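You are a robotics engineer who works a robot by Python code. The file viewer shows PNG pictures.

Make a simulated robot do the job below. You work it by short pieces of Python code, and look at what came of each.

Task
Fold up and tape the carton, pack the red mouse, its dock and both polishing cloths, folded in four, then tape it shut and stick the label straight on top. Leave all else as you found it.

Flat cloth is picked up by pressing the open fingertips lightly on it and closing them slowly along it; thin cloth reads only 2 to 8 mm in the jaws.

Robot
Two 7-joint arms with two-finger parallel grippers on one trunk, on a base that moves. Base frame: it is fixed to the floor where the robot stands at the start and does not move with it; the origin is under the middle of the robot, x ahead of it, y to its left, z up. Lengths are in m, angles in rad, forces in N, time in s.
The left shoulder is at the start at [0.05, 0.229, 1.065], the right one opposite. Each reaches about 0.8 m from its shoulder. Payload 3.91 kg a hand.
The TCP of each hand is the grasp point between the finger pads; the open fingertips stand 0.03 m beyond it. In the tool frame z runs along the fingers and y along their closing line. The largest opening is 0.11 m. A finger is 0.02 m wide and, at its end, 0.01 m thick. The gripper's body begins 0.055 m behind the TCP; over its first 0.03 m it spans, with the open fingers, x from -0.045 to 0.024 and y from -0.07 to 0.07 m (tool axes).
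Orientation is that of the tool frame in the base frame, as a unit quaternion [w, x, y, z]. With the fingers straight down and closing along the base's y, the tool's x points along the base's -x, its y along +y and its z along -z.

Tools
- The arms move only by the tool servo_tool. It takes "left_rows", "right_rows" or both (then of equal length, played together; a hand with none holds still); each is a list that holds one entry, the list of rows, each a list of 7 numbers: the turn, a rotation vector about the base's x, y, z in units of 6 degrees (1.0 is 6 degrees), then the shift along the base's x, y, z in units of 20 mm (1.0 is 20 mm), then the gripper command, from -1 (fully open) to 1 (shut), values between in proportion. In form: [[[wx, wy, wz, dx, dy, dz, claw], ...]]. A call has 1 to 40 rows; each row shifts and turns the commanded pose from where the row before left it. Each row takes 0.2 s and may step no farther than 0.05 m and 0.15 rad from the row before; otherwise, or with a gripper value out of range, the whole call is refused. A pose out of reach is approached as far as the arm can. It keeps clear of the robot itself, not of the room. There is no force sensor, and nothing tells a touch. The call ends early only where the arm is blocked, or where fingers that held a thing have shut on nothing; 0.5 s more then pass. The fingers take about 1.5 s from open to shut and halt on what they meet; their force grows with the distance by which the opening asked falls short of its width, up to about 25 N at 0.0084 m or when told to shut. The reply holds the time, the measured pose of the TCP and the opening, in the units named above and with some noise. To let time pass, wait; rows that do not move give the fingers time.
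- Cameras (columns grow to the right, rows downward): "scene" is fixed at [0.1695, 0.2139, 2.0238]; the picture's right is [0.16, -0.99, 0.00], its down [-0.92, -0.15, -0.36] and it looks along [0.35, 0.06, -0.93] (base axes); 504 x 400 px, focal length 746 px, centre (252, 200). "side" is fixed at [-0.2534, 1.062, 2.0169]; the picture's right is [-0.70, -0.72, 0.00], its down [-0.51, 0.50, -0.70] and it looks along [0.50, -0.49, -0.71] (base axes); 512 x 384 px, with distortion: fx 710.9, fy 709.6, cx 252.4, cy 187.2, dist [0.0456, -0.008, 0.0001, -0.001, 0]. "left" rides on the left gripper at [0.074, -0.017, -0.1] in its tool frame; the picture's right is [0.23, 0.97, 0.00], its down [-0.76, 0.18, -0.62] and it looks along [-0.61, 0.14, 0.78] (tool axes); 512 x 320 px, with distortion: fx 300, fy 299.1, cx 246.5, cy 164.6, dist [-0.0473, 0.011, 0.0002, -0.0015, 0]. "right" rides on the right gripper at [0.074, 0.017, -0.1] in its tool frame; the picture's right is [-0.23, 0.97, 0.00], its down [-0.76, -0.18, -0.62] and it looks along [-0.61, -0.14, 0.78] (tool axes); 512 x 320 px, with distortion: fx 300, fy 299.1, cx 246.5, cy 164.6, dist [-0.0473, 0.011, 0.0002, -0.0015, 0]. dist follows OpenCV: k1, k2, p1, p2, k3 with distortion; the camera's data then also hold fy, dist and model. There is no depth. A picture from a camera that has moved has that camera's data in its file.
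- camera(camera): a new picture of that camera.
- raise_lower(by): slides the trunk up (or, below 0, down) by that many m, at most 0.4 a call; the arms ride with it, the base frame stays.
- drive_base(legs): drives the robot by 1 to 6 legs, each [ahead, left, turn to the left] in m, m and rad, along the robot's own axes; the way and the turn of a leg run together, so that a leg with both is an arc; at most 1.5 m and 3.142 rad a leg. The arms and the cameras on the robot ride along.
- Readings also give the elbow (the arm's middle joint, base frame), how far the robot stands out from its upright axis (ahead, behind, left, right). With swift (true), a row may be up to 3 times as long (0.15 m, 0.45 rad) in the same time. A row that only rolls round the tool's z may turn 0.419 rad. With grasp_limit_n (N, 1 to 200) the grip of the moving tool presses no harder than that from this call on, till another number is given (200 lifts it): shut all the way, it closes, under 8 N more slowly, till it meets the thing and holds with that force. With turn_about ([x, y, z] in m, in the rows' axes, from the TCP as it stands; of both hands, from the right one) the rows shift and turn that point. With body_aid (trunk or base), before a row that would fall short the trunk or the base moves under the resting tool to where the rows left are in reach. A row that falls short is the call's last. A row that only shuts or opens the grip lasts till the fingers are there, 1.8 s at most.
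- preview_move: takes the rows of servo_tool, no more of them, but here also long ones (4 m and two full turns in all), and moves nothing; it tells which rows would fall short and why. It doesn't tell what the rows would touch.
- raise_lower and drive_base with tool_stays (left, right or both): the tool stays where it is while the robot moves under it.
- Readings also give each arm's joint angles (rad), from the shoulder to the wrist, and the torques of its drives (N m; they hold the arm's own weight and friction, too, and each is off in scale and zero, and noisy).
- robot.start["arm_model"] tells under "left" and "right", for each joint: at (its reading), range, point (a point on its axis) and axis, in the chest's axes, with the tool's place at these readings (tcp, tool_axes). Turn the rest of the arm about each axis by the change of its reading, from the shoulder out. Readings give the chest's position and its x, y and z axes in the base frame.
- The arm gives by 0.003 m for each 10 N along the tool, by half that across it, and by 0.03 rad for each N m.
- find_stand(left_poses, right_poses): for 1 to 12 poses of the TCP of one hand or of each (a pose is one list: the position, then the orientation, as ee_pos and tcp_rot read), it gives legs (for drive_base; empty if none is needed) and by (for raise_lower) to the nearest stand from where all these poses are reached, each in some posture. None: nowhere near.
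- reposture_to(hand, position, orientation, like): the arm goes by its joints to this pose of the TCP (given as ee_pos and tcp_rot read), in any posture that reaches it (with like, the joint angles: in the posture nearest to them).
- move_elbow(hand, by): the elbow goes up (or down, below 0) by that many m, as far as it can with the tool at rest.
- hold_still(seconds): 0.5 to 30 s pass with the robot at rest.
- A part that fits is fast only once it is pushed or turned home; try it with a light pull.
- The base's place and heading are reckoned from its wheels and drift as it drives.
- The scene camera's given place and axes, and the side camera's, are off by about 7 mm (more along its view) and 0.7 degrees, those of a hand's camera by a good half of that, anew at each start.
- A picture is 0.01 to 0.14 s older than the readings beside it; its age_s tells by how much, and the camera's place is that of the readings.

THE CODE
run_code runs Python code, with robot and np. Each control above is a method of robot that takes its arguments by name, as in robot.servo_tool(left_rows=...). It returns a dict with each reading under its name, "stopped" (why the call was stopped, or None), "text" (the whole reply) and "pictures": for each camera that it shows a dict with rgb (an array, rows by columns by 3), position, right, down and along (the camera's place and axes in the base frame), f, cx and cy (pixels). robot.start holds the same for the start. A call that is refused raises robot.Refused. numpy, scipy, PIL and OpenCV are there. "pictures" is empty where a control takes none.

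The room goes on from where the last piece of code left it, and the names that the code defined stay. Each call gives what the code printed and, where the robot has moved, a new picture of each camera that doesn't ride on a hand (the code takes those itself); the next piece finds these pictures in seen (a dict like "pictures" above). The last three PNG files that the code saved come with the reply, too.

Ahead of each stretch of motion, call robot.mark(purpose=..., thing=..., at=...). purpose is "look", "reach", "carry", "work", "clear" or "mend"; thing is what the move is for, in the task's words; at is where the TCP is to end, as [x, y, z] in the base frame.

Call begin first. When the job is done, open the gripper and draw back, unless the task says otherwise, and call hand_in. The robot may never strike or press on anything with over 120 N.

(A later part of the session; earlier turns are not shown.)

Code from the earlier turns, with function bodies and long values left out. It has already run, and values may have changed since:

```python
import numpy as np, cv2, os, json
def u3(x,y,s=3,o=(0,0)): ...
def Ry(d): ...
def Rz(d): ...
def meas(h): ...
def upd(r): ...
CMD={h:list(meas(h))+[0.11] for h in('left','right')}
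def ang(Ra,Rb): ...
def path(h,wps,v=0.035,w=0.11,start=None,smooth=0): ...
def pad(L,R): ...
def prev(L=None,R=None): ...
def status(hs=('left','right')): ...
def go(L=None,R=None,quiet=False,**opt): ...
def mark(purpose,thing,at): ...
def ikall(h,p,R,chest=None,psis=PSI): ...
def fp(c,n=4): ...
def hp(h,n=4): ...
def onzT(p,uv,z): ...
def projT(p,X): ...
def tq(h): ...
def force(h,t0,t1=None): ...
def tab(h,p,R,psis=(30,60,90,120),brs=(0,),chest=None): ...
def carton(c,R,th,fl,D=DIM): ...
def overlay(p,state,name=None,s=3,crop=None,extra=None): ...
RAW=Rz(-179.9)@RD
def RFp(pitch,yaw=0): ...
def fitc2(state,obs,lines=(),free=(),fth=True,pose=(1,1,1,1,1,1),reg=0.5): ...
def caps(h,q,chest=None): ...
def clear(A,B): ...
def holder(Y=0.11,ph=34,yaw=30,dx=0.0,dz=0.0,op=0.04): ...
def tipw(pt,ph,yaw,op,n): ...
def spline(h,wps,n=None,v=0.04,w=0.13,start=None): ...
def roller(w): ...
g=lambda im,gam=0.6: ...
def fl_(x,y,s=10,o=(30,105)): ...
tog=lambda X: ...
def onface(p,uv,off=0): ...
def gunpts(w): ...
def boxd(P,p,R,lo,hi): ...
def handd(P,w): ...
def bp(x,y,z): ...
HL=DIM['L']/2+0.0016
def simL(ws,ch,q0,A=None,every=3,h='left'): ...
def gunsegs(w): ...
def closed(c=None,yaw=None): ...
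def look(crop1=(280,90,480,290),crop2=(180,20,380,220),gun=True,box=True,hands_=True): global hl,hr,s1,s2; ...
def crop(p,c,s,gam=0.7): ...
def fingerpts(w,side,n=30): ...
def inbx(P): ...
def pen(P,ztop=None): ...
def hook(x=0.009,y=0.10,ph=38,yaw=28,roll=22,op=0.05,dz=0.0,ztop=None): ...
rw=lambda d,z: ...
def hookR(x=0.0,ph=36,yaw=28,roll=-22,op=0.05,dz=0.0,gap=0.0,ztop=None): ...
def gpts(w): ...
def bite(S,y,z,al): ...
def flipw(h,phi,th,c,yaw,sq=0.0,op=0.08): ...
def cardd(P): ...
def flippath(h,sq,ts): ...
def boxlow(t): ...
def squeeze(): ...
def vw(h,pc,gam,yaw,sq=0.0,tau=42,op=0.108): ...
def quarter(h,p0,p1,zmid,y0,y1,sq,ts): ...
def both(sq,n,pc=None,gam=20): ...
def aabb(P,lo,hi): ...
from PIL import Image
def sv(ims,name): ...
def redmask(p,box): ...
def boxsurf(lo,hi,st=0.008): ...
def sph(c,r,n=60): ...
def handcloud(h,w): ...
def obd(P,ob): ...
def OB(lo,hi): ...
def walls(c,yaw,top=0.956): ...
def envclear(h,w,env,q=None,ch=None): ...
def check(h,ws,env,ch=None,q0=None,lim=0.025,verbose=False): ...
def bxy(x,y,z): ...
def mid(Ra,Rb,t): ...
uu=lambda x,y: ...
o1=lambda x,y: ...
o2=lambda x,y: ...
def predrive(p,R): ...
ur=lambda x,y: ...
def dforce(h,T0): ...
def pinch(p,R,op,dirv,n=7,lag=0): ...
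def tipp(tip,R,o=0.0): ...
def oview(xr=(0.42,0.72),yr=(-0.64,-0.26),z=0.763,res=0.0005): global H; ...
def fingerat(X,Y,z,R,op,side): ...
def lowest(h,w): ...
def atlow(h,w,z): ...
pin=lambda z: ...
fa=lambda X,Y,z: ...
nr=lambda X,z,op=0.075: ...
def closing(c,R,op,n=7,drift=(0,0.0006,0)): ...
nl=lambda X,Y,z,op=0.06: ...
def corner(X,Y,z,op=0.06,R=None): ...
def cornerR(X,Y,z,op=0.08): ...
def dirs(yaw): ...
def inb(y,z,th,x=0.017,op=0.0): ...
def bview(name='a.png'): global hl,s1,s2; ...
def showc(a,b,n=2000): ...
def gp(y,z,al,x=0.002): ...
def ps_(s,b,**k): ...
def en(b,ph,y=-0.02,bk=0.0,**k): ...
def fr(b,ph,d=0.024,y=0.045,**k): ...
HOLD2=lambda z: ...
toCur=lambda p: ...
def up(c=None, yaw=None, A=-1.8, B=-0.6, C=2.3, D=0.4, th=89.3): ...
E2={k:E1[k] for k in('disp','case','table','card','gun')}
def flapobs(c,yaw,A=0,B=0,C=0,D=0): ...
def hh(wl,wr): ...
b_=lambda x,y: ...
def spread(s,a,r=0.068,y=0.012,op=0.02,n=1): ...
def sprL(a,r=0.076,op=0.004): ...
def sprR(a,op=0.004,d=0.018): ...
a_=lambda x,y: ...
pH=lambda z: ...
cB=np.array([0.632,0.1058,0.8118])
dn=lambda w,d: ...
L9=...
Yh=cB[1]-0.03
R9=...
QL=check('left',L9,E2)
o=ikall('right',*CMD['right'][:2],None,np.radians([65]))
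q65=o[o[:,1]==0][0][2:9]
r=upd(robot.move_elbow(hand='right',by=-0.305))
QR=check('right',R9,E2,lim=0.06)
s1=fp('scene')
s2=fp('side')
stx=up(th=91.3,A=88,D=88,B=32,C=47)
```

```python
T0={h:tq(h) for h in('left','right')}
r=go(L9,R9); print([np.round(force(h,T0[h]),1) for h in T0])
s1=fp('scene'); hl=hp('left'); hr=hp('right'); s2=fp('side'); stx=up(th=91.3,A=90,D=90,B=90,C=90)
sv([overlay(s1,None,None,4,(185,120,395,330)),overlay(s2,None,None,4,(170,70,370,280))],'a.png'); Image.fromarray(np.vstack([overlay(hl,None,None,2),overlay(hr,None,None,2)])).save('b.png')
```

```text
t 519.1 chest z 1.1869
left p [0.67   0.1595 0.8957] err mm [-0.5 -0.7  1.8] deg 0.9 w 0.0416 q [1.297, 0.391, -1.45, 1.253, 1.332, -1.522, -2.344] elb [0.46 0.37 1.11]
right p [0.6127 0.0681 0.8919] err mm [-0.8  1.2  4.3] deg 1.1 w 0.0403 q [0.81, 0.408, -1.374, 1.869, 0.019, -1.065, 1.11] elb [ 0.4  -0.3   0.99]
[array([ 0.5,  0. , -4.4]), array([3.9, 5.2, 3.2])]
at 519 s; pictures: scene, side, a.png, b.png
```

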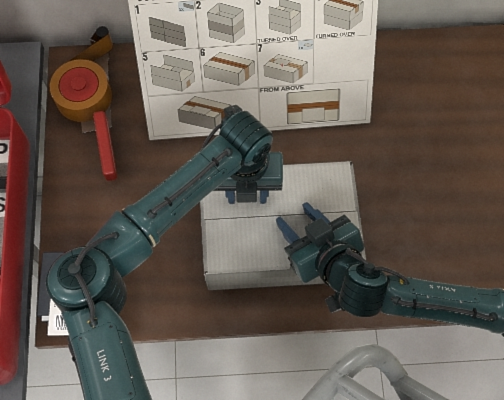

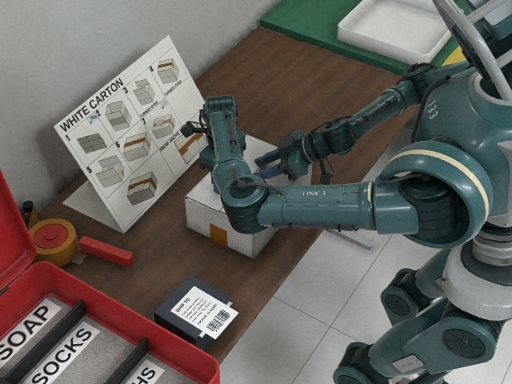

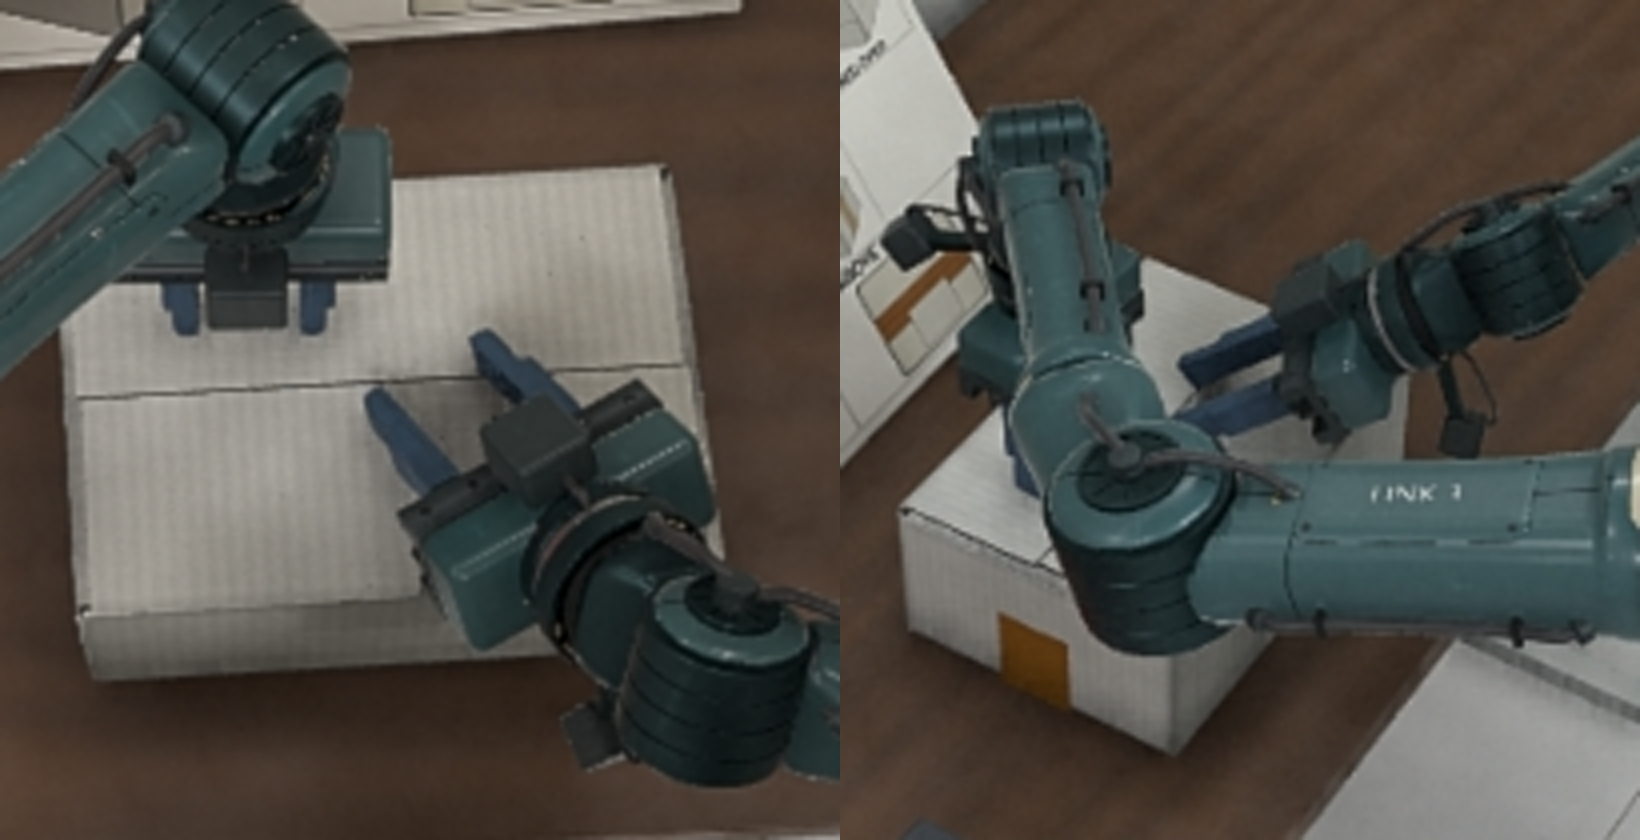

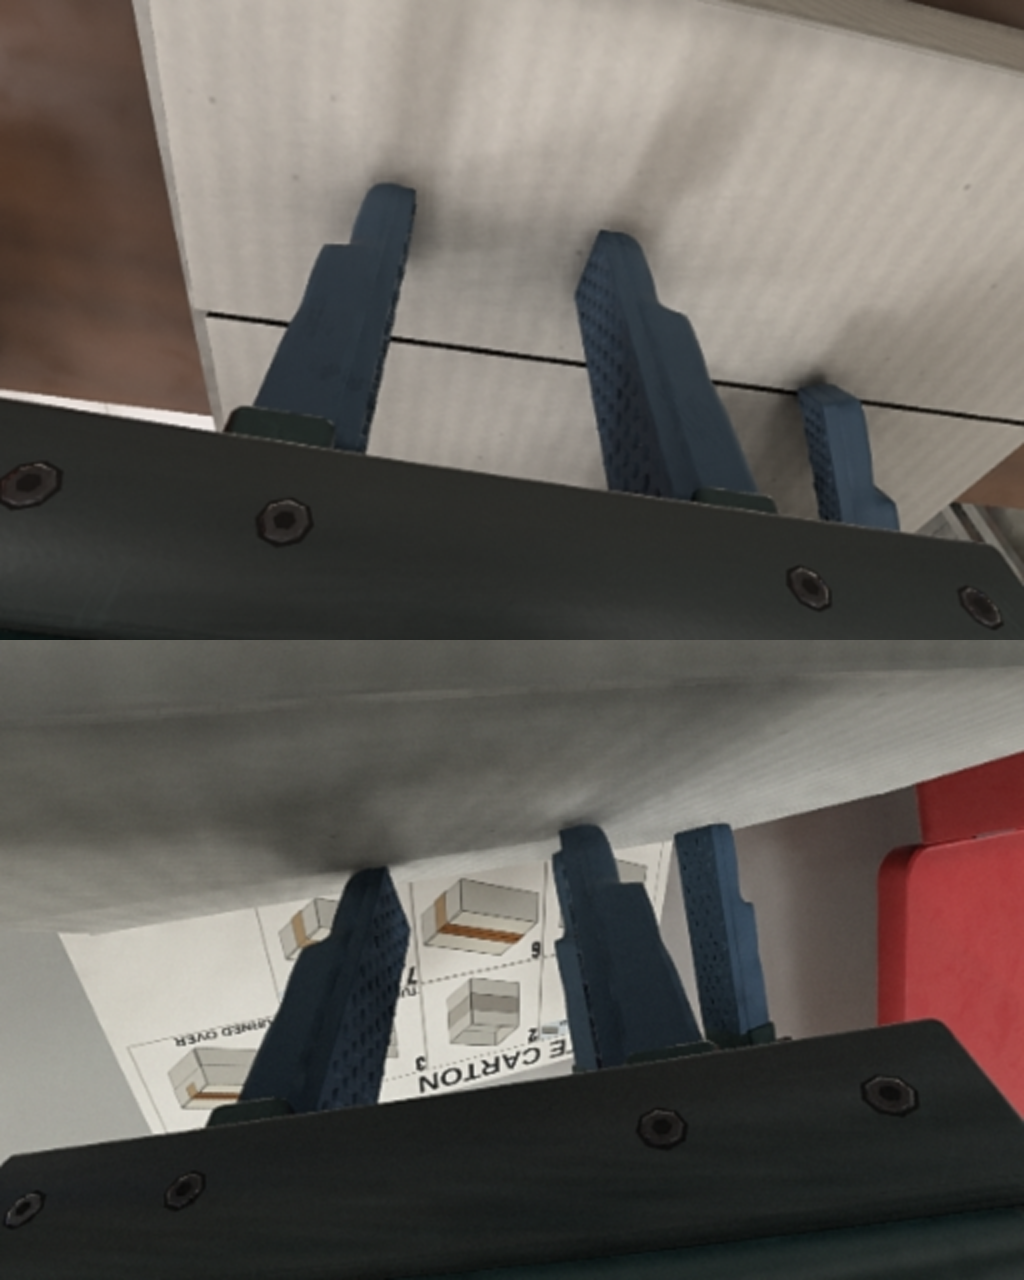

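```python
a_=lambda x,y:u3(x,y,4,(185,120)); b_=lambda x,y:u3(x-840,y,4,(170,70))
def shut(c=None,yaw=None,th=91.0,B=90,C=90): return up(c,yaw,A=90,D=90,B=B,C=C,th=th)
obs=[(s1,'B+Dh',a_(661,167)),(s1,'C+Ah',a_(90,615)),(s1,'C-Aw',a_(95,679)),(s1,'C+At',a_(78,402)),(s1,'B+Dt',a_(683,362)),(s2,'B+Ah',b_(910,507)),(s2,'B-Aw',b_(911,629)),(s2,'C-Aw',b_(1172,753))]
st=fitc2(shut(),obs,[],pose=(1,1,1,0,0,1))
P,_=carton(*st); print('seam by fixed cameras',np.round((P['B+At']+P['C+At'])/2,4),np.round((P['B+Dt']+P['C+Dt'])/2,4))
print('seam by left camera',np.round(onzT(hl,uu(207,314),0.866),4),np.round(onzT(hl,uu(1020,422),0.866),4),'left edge',np.round(onzT(hl,uu(143,5),0.866),4),np.round(onzT(hl,uu(133,5),0.862),4))
w=meas('right'); print('right tips',[np.round(w[0]+w[1]@[0.01,s*0.025,0.03],4) for s in(1,-1)])
w=meas('left'); print('left tips',np.round(w[0]+w[1]@[0,0,0.03],4))
print('right near tip seen by left',np.round(onzT(hl,uu(815,385),0.875),4))
```

```text
c [0.6352 0.1055 0.8152] rot [0.  0.  0.8] th 90.7 {'A+': 90.0, 'B+': 90.0, 'C+': 90.0, 'D+': 90.0, 'A-': 90.0, 'B-': 90.0, 'C-': 90.0, 'D-': 90.0} res [0.2 0.7 0.1 1.1 0.3 1.7 0.7 0.7] lines []
seam by fixed cameras [0.6334 0.2326 0.8677] [ 0.637  -0.0217  0.8677]
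seam by left camera [0.6326 0.2316 0.866 ] [ 0.6399 -0.0076  0.866 ] left edge [0.7072 0.2357 0.866 ] [0.7057 0.2397 0.862 ]
right tips [array([0.6187, 0.0995, 0.8672]), array([0.6418, 0.0551, 0.8672])]
left tips [0.6696 0.1598 0.8657]
right near tip seen by left [0.6489 0.071  0.875 ]
at 519 s; pictures: none, as the robot has not moved
```

```python
cB=np.array([0.6354,0.1058,0.8125]); yawB=1.0; ZTOP=0.867; sy=Rz(yawB)@np.array([0,1.,0]); sx=Rz(yawB)@np.array([1.,0,0])
w=meas('right')
def fsegs(w,op):
    S=[]
    for s in(1,-1):
        c=[w[0]+w[1]@[x,s*(op/2+t),0.03] for x,t in((0.01,0),(0.01,0.01),(-0.01,0.01),(-0.01,0))]; S+=list(zip(c,c[1:]+c[:1]))
        S+=[(p,p-0.05*w[1][:,2]) for p in c]
    return S
s1=fp('scene',10); s2=fp('side',10)
ex=fsegs(w,0.0403)+[(bp(0,-0.127,ZTOP),bp(0,0.127,ZTOP))]
sv([overlay(s1,None,None,14,(268,195,328,250),extra=ex),overlay(s2,None,None,14,(243,138,298,193),extra=ex)],'a.png'); overlay(hp('left'),None,'b.png',6,(340,150,512,280),extra=ex);
```

```text
at 519 s; pictures: a.png, b.png
```

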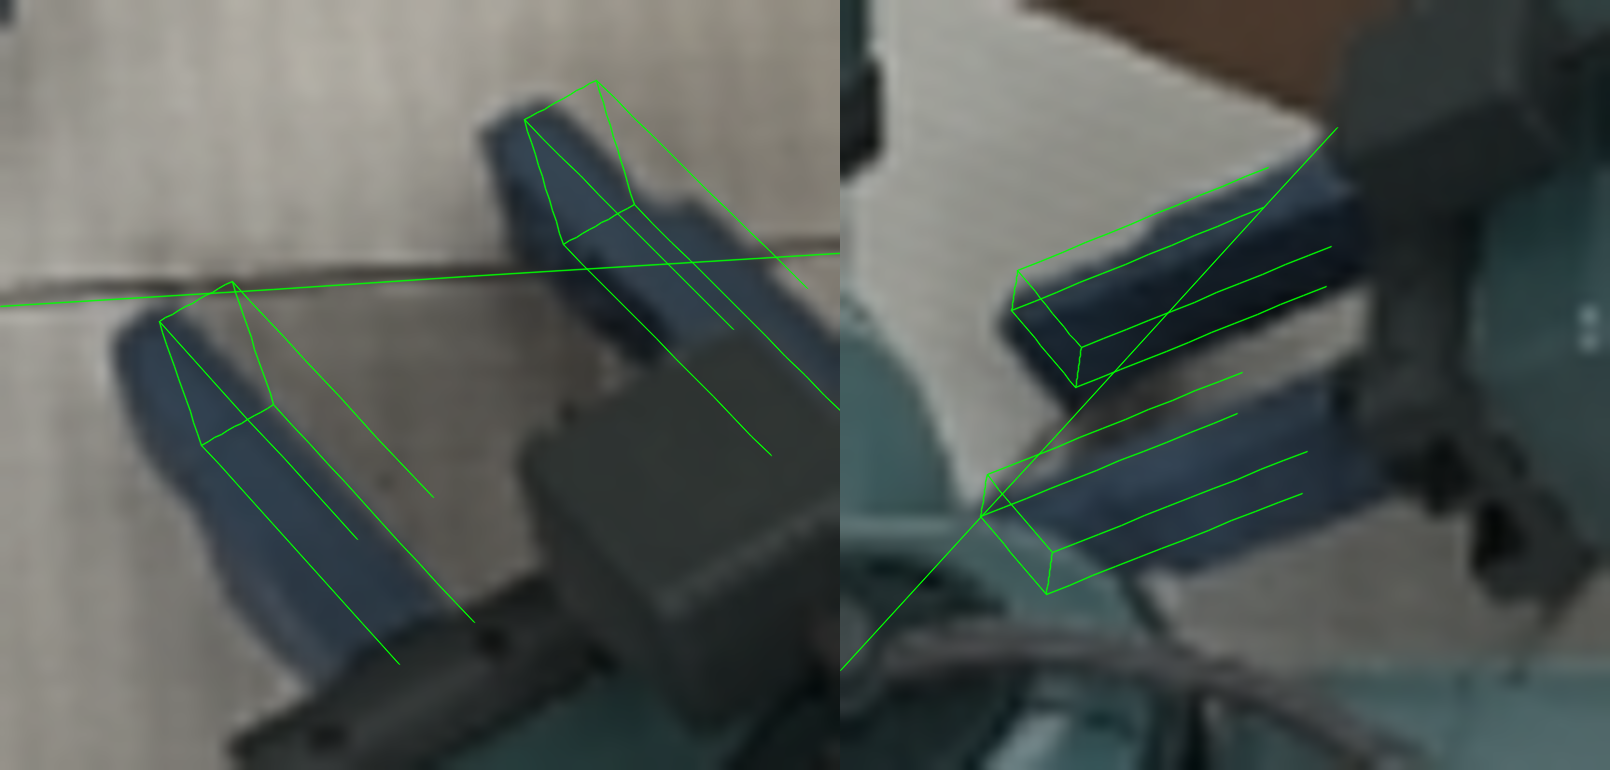

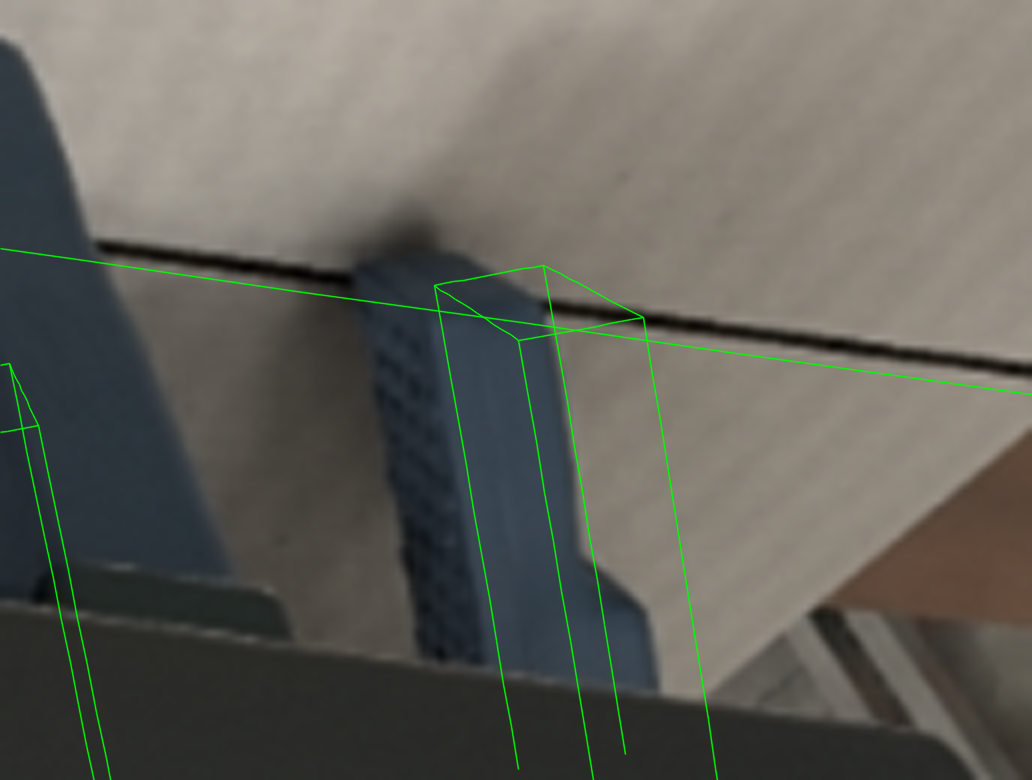

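```python
c=CMD['right']; r0=(c[0]+0.007*sx,c[1],0.04)
w1=hook(x=0.012,y=0.085,ph=35,yaw=30,roll=0,op=0.044,dz=-0.003); w2=hook(x=0.012,y=0.102,ph=36,yaw=29,roll=6,op=0.05,dz=-0.002); HK0=hook(x=0.011,y=0.103,dz=-0.003); HK=hook(x=0.011,y=0.098,dz=-0.003)
R1=[r0]*5+path('right',[w1+(7,),w2+(2,),HK0+(3,),HK+(1,)],start=r0)
PRE=np.array([0.793,0.411,0.8825]); RG=RFp(50,10); up6=np.array([0,0,0.06])
cl_=CMD['left']
L1=[tuple(cl_)]+spline('left',[(cl_[0]+[0.002,0.012,0.04],Rz(8)@cl_[1],0.042),([0.705,0.30,0.975],Ry(-18)@Rz(90)@RAW,0.055),(PRE+up6,RG,0.055)],w=0.145)
L1,R1=pad(L1,R1); print(len(L1))
E4=dict(E2); E4['box']=(cB*[1,1,0]+[0,0,(0.76+ZTOP)/2],Rz(yawB),np.array([0.0925,HL,(ZTOP-0.76)/2]))
QL=check('left',L1[2:],E4,lim=0.04); QR=check('right',R1,E2); print([hh(a,b) for a,b in zip(L1,R1)][:14],min(clear(caps('left',a),caps('right',b)) for a,b in zip(QL,QR[2:])))
print([round(max(pen(fingerpts(r,1)),pen(fingerpts(r,-1))),4) for r in R1[4:19]])
print(inbx(r0[0]+r0[1]@[0.01,-0.02,0.03]),[np.round(inbx(r[0]+r[1]@[0.01,r[2]/2,0.03]),3) for r in R1[10:18]])
prev(L1,R1)
```

```text
25
left 23 rows; margin 0.44 err 0.0000 end q [ 1.06  0.77 -1.    1.22  0.79 -1.02  0.6 ] elb [0.38 0.47 1.08] {}
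right 25 rows; margin 0.33 err 0.0000 end q [ 0.98 -0.06 -1.54  1.42  0.16 -1.11  0.82] elb [ 0.44 -0.15  1.02] {}
[0.033, 0.051, 0.066, 0.082, 0.098, 0.103, 0.108, 0.107, 0.102, 0.095, 0.089, 0.084, 0.081, 0.081] (np.float64(0.074), 'fing', 'fing')
[np.float64(0.0045), np.float64(0.0043), np.float64(0.0041), np.float64(0.0039), np.float64(0.0036), np.float64(0.0034), np.float64(0.0032), np.float64(0.003), np.float64(0.0026), np.float64(0.002), np.float64(0.0024), np.float64(0.0027), np.float64(0.003), np.float64(0.0037), np.float64(0.0037)]
[ 0.0106 -0.0478  0.8625] [array([-0.01 ,  0.104,  0.864]), array([-0.01 ,  0.123,  0.864]), array([-0.012,  0.134,  0.862]), array([-0.015,  0.144,  0.861]), array([-0.017,  0.142,  0.857]), array([-0.019,  0.14 ,  0.853]), array([-0.021,  0.139,  0.849]), array([-0.021,  0.134,  0.849])]
every row is in reach
at 519 s; pictures: scene, side
```

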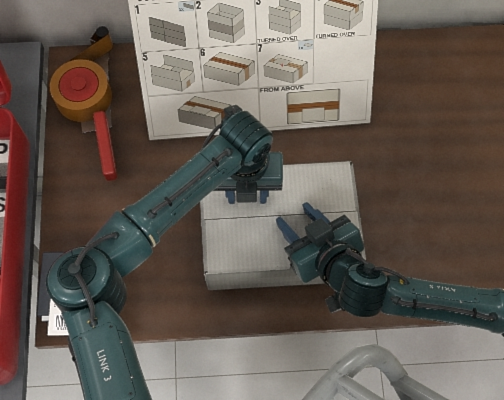

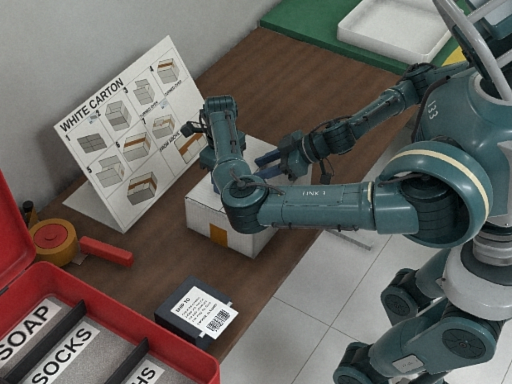

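```python
status()
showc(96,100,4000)
print(len(L1),len(R1))
print(L1[-1],R1[-1])
```

```text
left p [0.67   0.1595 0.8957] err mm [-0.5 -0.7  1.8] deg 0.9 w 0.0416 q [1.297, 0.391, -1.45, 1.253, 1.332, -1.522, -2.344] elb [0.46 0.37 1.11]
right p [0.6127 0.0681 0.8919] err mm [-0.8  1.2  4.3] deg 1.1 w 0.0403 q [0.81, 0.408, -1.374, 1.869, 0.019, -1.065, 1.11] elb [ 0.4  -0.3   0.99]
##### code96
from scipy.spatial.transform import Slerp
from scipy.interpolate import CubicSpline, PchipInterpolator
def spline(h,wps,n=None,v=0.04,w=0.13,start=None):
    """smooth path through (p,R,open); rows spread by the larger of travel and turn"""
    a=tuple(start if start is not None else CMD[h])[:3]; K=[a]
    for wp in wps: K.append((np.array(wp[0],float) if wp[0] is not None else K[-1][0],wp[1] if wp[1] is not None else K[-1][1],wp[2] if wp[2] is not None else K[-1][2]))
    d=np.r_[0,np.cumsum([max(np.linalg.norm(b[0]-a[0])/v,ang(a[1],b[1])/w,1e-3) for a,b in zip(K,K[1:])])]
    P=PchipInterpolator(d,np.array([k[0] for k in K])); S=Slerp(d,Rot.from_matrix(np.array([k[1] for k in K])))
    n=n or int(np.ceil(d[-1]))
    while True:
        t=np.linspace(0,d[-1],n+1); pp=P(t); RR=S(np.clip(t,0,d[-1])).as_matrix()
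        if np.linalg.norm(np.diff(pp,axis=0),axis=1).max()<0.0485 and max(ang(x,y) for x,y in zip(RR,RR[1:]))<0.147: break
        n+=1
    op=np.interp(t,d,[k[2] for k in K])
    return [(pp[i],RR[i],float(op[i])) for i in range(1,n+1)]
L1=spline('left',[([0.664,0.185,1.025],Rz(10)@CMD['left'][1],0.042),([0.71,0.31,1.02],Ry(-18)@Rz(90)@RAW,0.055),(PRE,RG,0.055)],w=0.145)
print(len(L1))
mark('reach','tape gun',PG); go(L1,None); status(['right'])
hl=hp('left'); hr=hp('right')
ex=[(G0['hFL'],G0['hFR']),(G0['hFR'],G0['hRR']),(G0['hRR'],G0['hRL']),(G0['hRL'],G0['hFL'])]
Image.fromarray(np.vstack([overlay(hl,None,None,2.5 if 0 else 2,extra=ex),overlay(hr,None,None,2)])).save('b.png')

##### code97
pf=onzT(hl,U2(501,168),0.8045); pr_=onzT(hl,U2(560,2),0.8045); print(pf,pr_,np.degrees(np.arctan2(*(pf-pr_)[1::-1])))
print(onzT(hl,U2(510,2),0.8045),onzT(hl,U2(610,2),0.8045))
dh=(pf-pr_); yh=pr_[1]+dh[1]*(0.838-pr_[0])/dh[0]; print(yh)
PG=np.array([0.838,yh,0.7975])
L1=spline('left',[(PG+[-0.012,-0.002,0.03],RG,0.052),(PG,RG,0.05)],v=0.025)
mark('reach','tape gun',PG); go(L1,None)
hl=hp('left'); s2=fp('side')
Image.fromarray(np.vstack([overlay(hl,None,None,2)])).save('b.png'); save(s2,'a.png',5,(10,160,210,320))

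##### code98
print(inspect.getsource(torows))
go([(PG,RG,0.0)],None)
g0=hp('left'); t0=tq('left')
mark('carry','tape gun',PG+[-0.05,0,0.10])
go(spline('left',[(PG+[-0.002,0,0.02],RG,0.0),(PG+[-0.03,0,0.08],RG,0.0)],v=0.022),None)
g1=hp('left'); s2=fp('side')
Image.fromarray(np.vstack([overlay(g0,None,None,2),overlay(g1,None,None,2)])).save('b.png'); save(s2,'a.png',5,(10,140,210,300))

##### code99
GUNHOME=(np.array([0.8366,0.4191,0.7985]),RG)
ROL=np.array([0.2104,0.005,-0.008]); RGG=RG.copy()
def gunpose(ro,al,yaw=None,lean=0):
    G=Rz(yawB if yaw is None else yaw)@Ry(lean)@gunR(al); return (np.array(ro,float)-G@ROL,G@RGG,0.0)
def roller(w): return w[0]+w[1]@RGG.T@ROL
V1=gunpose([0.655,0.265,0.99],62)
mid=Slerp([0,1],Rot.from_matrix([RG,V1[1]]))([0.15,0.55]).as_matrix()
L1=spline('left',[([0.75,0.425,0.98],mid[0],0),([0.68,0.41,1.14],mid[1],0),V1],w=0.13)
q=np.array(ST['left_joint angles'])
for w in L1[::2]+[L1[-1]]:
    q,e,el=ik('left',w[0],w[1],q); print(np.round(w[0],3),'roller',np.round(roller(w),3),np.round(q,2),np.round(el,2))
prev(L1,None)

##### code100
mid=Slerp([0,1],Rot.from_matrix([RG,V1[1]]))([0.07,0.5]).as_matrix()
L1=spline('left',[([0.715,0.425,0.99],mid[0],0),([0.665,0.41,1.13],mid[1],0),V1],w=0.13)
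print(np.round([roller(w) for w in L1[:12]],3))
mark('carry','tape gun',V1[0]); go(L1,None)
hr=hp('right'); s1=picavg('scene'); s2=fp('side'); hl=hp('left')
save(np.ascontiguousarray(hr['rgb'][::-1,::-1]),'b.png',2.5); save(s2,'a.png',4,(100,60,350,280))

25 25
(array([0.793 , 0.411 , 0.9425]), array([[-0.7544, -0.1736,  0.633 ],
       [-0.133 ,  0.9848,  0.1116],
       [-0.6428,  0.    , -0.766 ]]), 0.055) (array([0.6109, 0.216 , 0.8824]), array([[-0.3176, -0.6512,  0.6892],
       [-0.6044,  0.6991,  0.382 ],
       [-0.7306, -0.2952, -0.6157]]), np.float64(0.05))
at 519 s; pictures: none, as the robot has not moved
```

```python
for i,(l,r) in enumerate(zip(L1,R1)):
    print(i,np.round(l[0],3),round(l[2],3),'|',np.round(r[0],3),round(r[2],3),'far tip',np.round(inbx(r[0]+r[1]@[0.01,-r[2]/2,0.03]),4))
prev(L1,R1)
s1=fp('scene'); s2=fp('side'); Image.fromarray(np.hstack([crop(s1,(150,100,430,330),3,1),crop(s2,(120,70,400,300),3,1)])).save('a.png')
```

```text
0 [0.67  0.16  0.894] 0.04 | [0.621 0.067 0.888] 0.04 far tip [ 0.0106 -0.0478  0.8625]
1 [0.672 0.171 0.933] 0.042 | [0.621 0.067 0.888] 0.04 far tip [ 0.0106 -0.0478  0.8625]
2 [0.675 0.183 0.942] 0.043 | [0.621 0.067 0.888] 0.04 far tip [ 0.0106 -0.0478  0.8625]
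3 [0.677 0.195 0.949] 0.044 | [0.621 0.067 0.888] 0.04 far tip [ 0.0106 -0.0478  0.8625]
4 [0.679 0.208 0.955] 0.046 | [0.621 0.067 0.888] 0.04 far tip [ 0.0106 -0.0478  0.8625]
5 [0.682 0.22  0.961] 0.047 | [0.62  0.086 0.888] 0.041 far tip [ 0.0108 -0.0288  0.8627]
6 [0.685 0.233 0.965] 0.048 | [0.62  0.105 0.888] 0.041 far tip [ 0.011  -0.0099  0.8629]
7 [0.688 0.246 0.969] 0.049 | [0.62  0.124 0.888] 0.042 far tip [0.0112 0.0091 0.8631]
8 [0.691 0.258 0.971] 0.051 | [0.619 0.143 0.889] 0.042 far tip [0.0114 0.0281 0.8634]
9 [0.695 0.27  0.973] 0.052 | [0.619 0.162 0.889] 0.043 far tip [0.0116 0.047  0.8636]
10 [0.698 0.282 0.974] 0.053 | [0.619 0.181 0.889] 0.043 far tip [0.0118 0.066  0.8638]
11 [0.702 0.293 0.975] 0.054 | [0.618 0.2   0.889] 0.044 far tip [0.012 0.085 0.864]
12 [0.707 0.304 0.975] 0.055 | [0.617 0.21  0.889] 0.047 far tip [0.012  0.0935 0.8644]
13 [0.711 0.314 0.975] 0.055 | [0.615 0.22  0.889] 0.05 far tip [0.012 0.102 0.865]
14 [0.717 0.324 0.974] 0.055 | [0.614 0.221 0.887] 0.05 far tip [0.0117 0.1022 0.8646]
15 [0.722 0.334 0.973] 0.055 | [0.612 0.221 0.884] 0.05 far tip [0.0114 0.1025 0.8643]
16 [0.729 0.343 0.972] 0.055 | [0.611 0.221 0.882] 0.05 far tip [0.011 0.103 0.864]
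17 [0.735 0.353 0.97 ] 0.055 | [0.611 0.216 0.882] 0.05 far tip [0.011 0.098 0.864]
18 [0.743 0.362 0.968] 0.055 | [0.611 0.216 0.882] 0.05 far tip [0.011 0.098 0.864]
19 [0.75  0.371 0.965] 0.055 | [0.611 0.216 0.882] 0.05 far tip [0.011 0.098 0.864]
20 [0.758 0.379 0.962] 0.055 | [0.611 0.216 0.882] 0.05 far tip [0.011 0.098 0.864]
21 [0.766 0.388 0.958] 0.055 | [0.611 0.216 0.882] 0.05 far tip [0.011 0.098 0.864]
22 [0.775 0.396 0.953] 0.055 | [0.611 0.216 0.882] 0.05 far tip [0.011 0.098 0.864]
23 [0.784 0.404 0.948] 0.055 | [0.611 0.216 0.882] 0.05 far tip [0.011 0.098 0.864]
24 [0.793 0.411 0.942] 0.055 | [0.611 0.216 0.882] 0.05 far tip [0.011 0.098 0.864]
every row is in reach
at 519 s; pictures: scene, side, a.png
```

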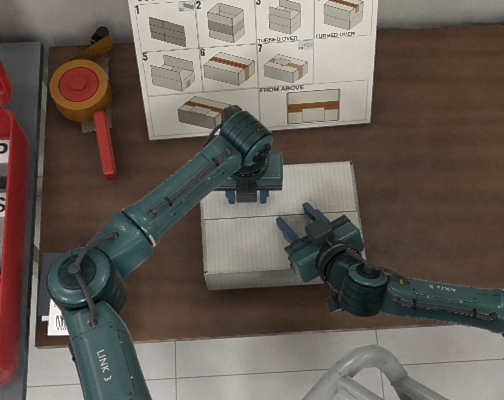

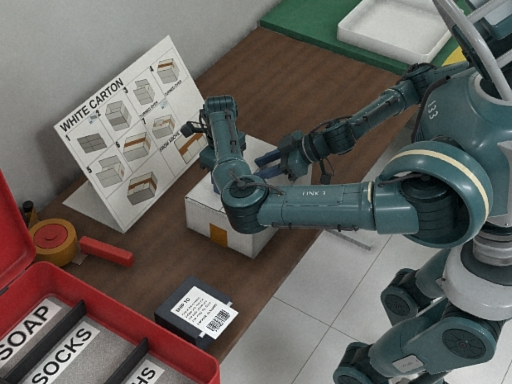

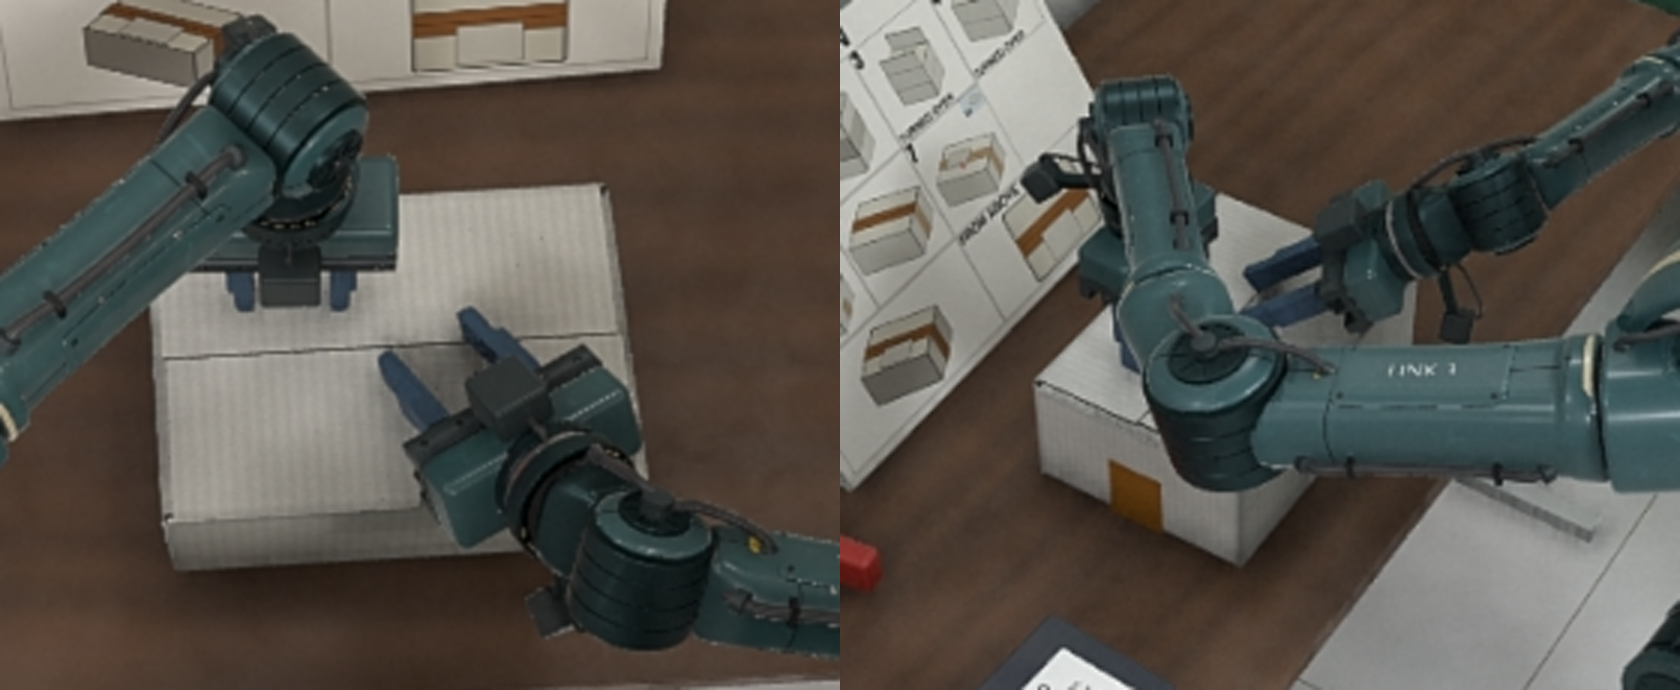

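```python
mark('reach','tape gun',L1[-1][0]); go(L1,R1)
look(crop1=(160,120,380,320),crop2=(130,100,350,300),gun=False,box=True)
```

```text
t 524.5 chest z 1.1862
left p [0.7921 0.4103 0.943 ] err mm [-0.9 -0.7  0.5] deg 0.9 w 0.0545 q [1.058, 0.78, -1.018, 1.243, 0.794, -1.0, 0.618] elb [0.38 0.47 1.08]
right p [0.6089 0.2191 0.888 ] err mm [-2.   3.   5.6] deg 1.3 w 0.0517 q [0.974, -0.056, -1.52, 1.44, 0.131, -1.107, 0.817] elb [ 0.44 -0.15  1.01]
at 525 s; pictures: scene, side, a.png, b.png
```

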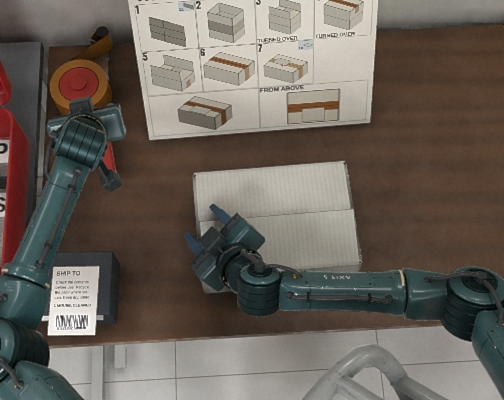

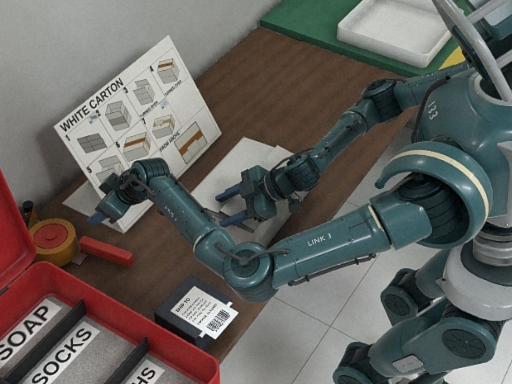

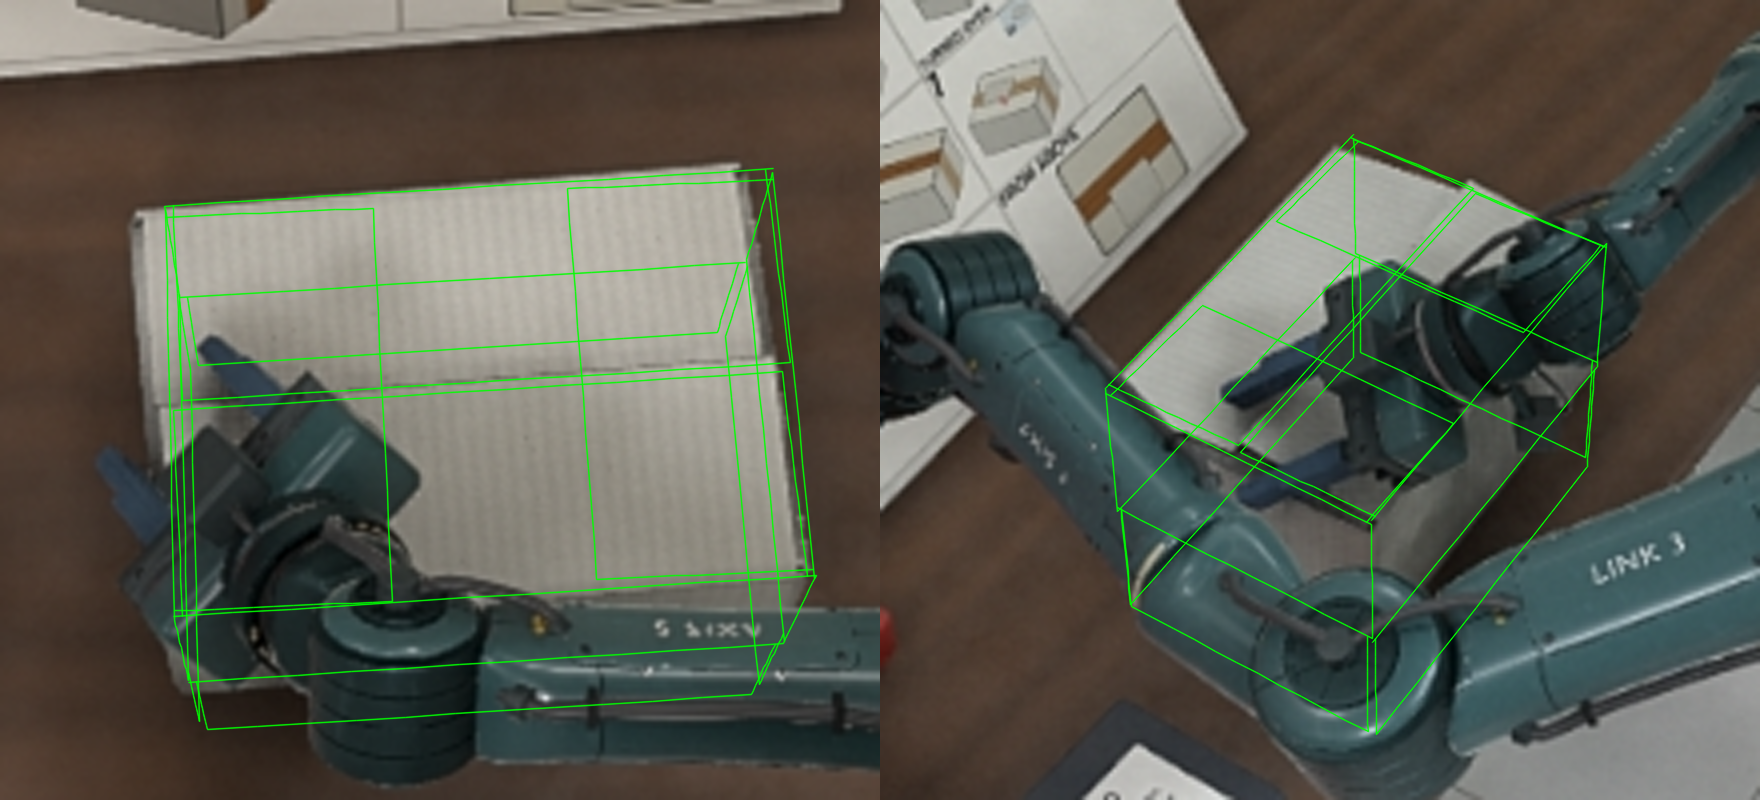

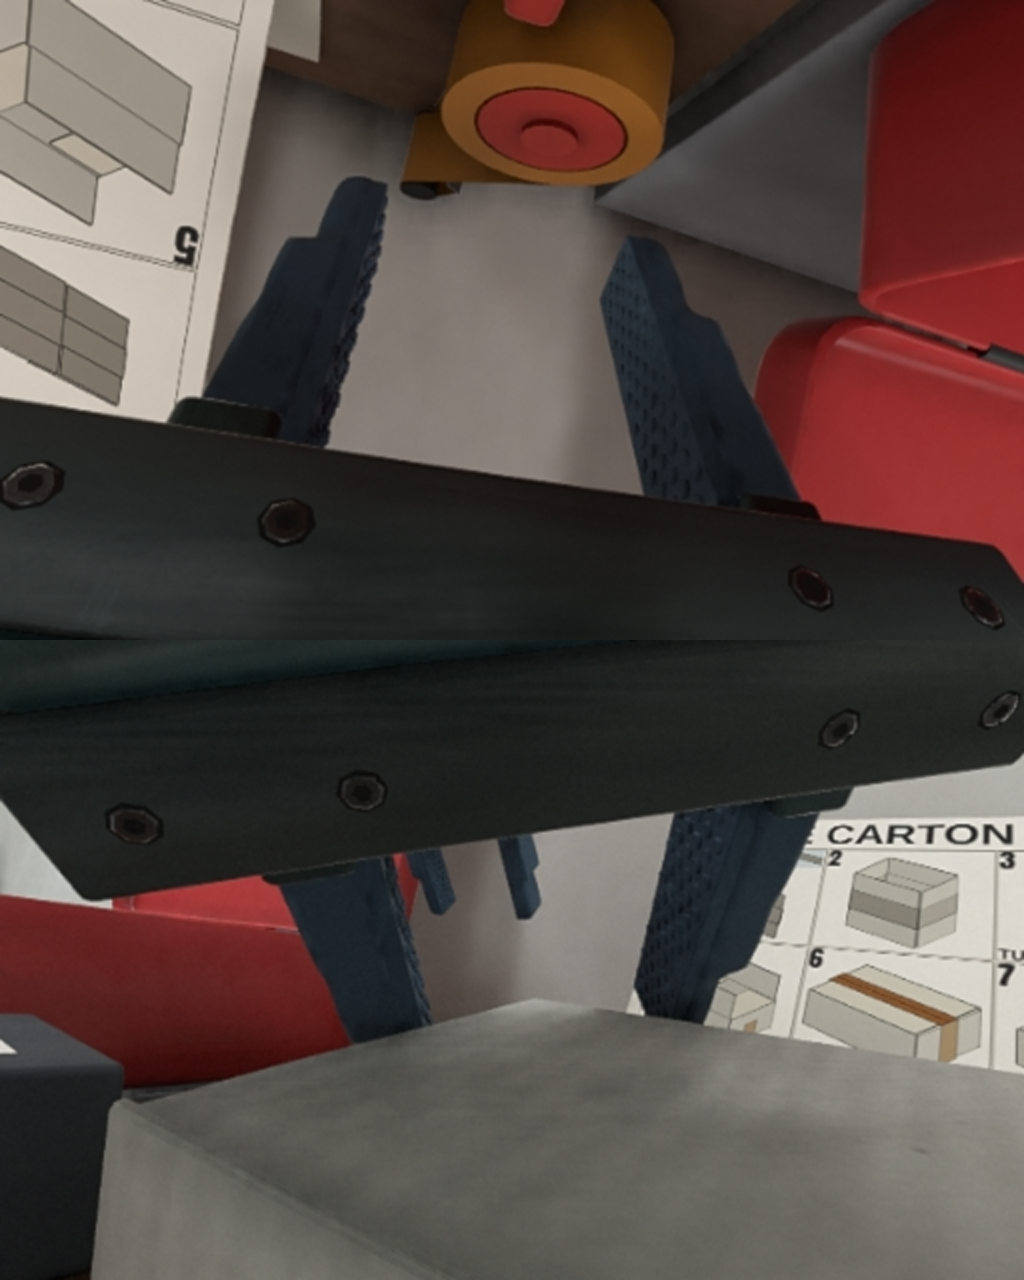

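```python
s1=fp('scene',8); s2=fp('side',8)
Image.fromarray(np.hstack([crop(s1,(175,145,375,305),5,0.8),crop(s2,(170,125,330,285),5,0.8)])).save('a.png')
```

```text
at 525 s; pictures: a.png
```

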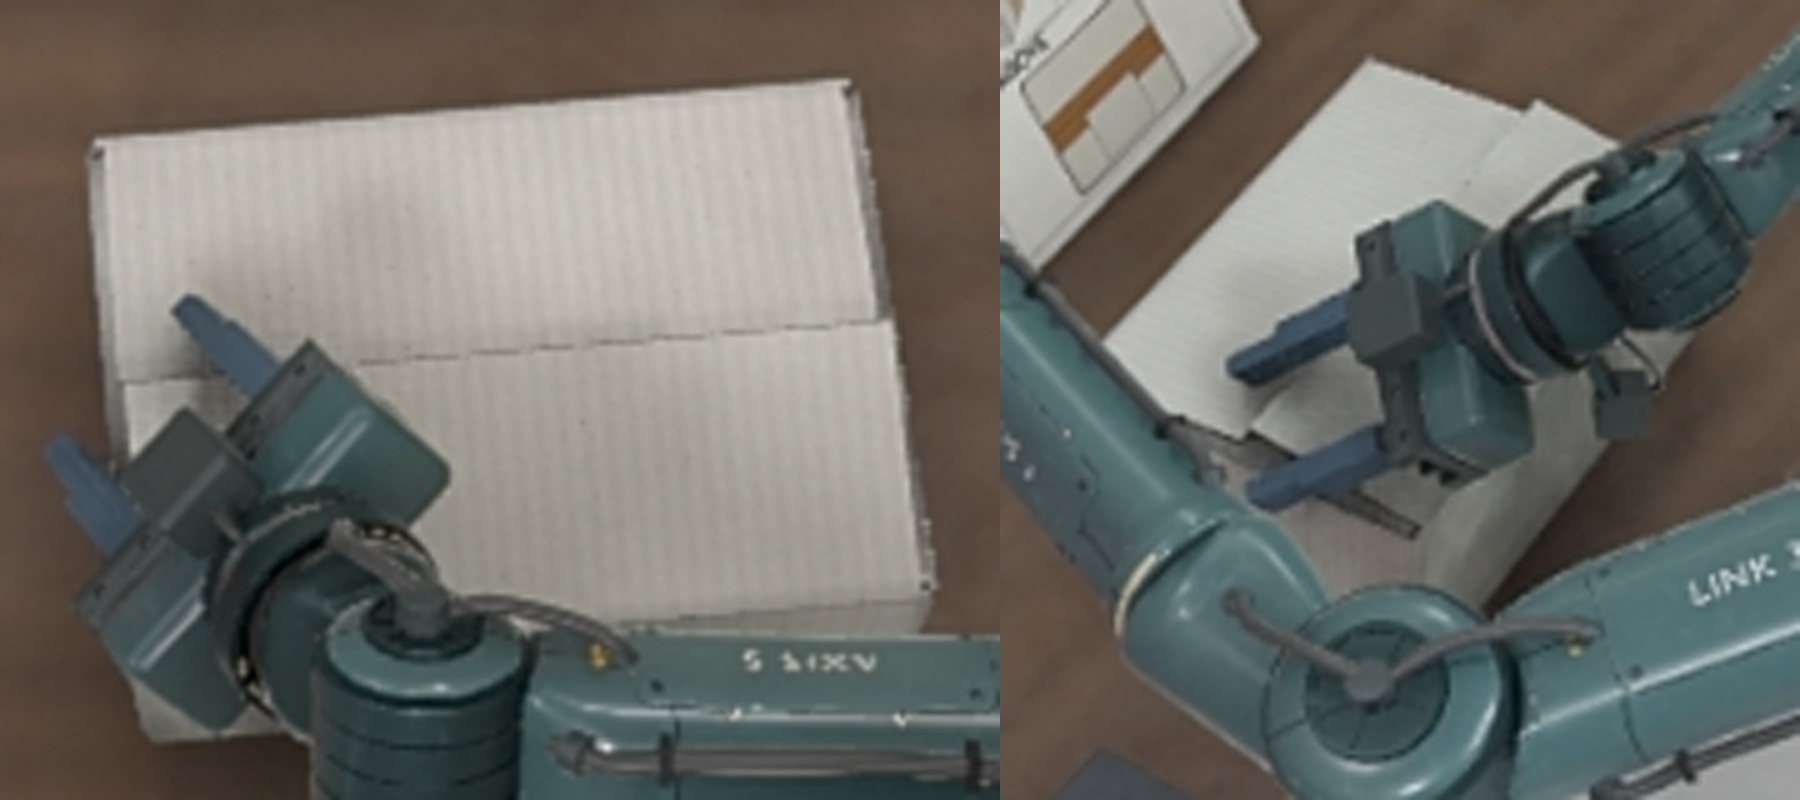

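```python
a=lambda x,y:u3(x,y,5,(175,145)); b=lambda x,y:u3(x-1000,y,5,(170,125))
P,_=carton(*shut())
for k in sorted(P):
    if '+' in k or k.endswith('h'): print(k,np.round(P[k],4),np.round((projT(s1,P[k])[0]-[175,145])*5),np.round((projT(s2,P[k])[0]-[170,125])*5+[1000,0]))
obs=[(s1,'B+Ah',a(95,139)),(s1,'B+Dh',a(848,79)),(s1,'B+Dt',a(875,321)),(s1,'C+Dt',a(892,321)),(s1,'C+Dh',a(927,594)),(s1,'B+At',a(116,383)),(s1,'C+At',a(128,383)),(s2,'B+Dh',b(1370,58)),(s2,'C+Dt',b(1537,101)),(s2,'C+At',b(1250,428)),(s2,'B+At',b(1243,438)),(s2,'C+Ah',b(1424,524))]
stt=fitc2(shut(),obs,[],free=('B+','C+'),pose=(1,1,0,0,0,1))
overlay(s1,stt,'a.png',5,(175,145,375,305)); overlay(s2,stt,'b.png',5,(170,125,330,285));
print(tq('right'))
```

```text
A+Bh [0.7203 0.2395 0.8612] [119. 144.] [1081.  371.]
A+Bt [0.7234 0.1508 0.8612] [378. 124.] [1190.  255.]
A+Bw [0.7238 0.2396 0.8612] [119. 134.] [1074.  368.]
A+Ch [0.5459 0.2334 0.8612] [150. 635.] [1409.  520.]
A+Ct [0.549  0.1447 0.8612] [422. 613.] [1512.  394.]
A+Cw [0.5424 0.2333 0.8612] [151. 645.] [1416.  523.]
A-Bh [0.7203 0.2395 0.7638] [137. 250.] [1095.  514.]
A-Ch [0.5459 0.2334 0.7638] [167. 712.] [1410.  662.]
B+Ah [0.7239 0.2361 0.865 ] [128. 129.] [1078.  358.]
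B+At [0.6351 0.2346 0.865 ] [139. 373.] [1240.  434.]
B+Aw [0.7238 0.2396 0.865 ] [118. 130.] [1074.  362.]
B+Dh [ 0.7283 -0.0182  0.865 ] [869.  84.] [1382.   48.]
B+Dt [ 0.6395 -0.0198  0.865 ] [899. 326.] [1535.  111.]
B+Dw [ 0.7284 -0.0217  0.865 ] [879.  84.] [1386.   44.]
B-Ah [0.7239 0.2361 0.76  ] [147. 244.] [1094.  512.]
B-Dh [ 0.7283 -0.0182  0.76  ] [835. 202.] [1384.  202.]
C+Ah [0.5425 0.2298 0.865 ] [161. 641.] [1420.  512.]
C+At [0.6313 0.2314 0.865 ] [149. 384.] [1251.  433.]
C+Aw [0.5424 0.2333 0.865 ] [150. 642.] [1416.  517.]
C+Dh [ 0.5469 -0.0245  0.865 ] [942. 591.] [1705.  176.]
C+Dt [ 0.6357 -0.023   0.865 ] [910. 336.] [1545.  110.]
C+Dw [ 0.547 -0.028  0.865] [953. 591.] [1708.  172.]
C-Ah [0.5425 0.2298 0.76  ] [178. 723.] [1421.  666.]
C-Dh [ 0.5469 -0.0245  0.76  ] [901. 677.] [1693.  330.]
D+Bh [ 0.7249 -0.0218  0.8612] [879.  97.] [1392.   52.]
D+Bt [0.7218 0.0669 0.8612] [622. 117.] [1295.  155.]
D+Bw [ 0.7284 -0.0217  0.8612] [878.  88.] [1386.   50.]
D+Ch [ 0.5505 -0.0279  0.8612] [949. 584.] [1701.  175.]
D+Ct [0.5474 0.0608 0.8612] [679. 606.] [1611.  286.]
D+Cw [ 0.547  -0.028   0.8612] [951. 594.] [1708.  178.]
D-Bh [ 0.7249 -0.0218  0.7638] [847. 206.] [1393.  195.]
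D-Ch [ 0.5505 -0.0279  0.7638] [911. 664.] [1691.  318.]
c [0.6346 0.1134 0.8125] rot [0.  0.  2.2] th 91.2 {'A+': 90.0, 'B+': 87.0, 'C+': 81.6, 'D+': 90.0, 'A-': 90.0, 'B-': 90.0, 'C-': 90.0, 'D-': 90.0} res [1.5 1.4 0.8 0.6 1.1 0.4 0.5 0.3 0.3 0.1 1.4 0.5] lines []
[ 7.4  -0.9   4.08  1.43  0.34 -0.5  -0.02]
at 525 s; pictures: a.png, b.png
```

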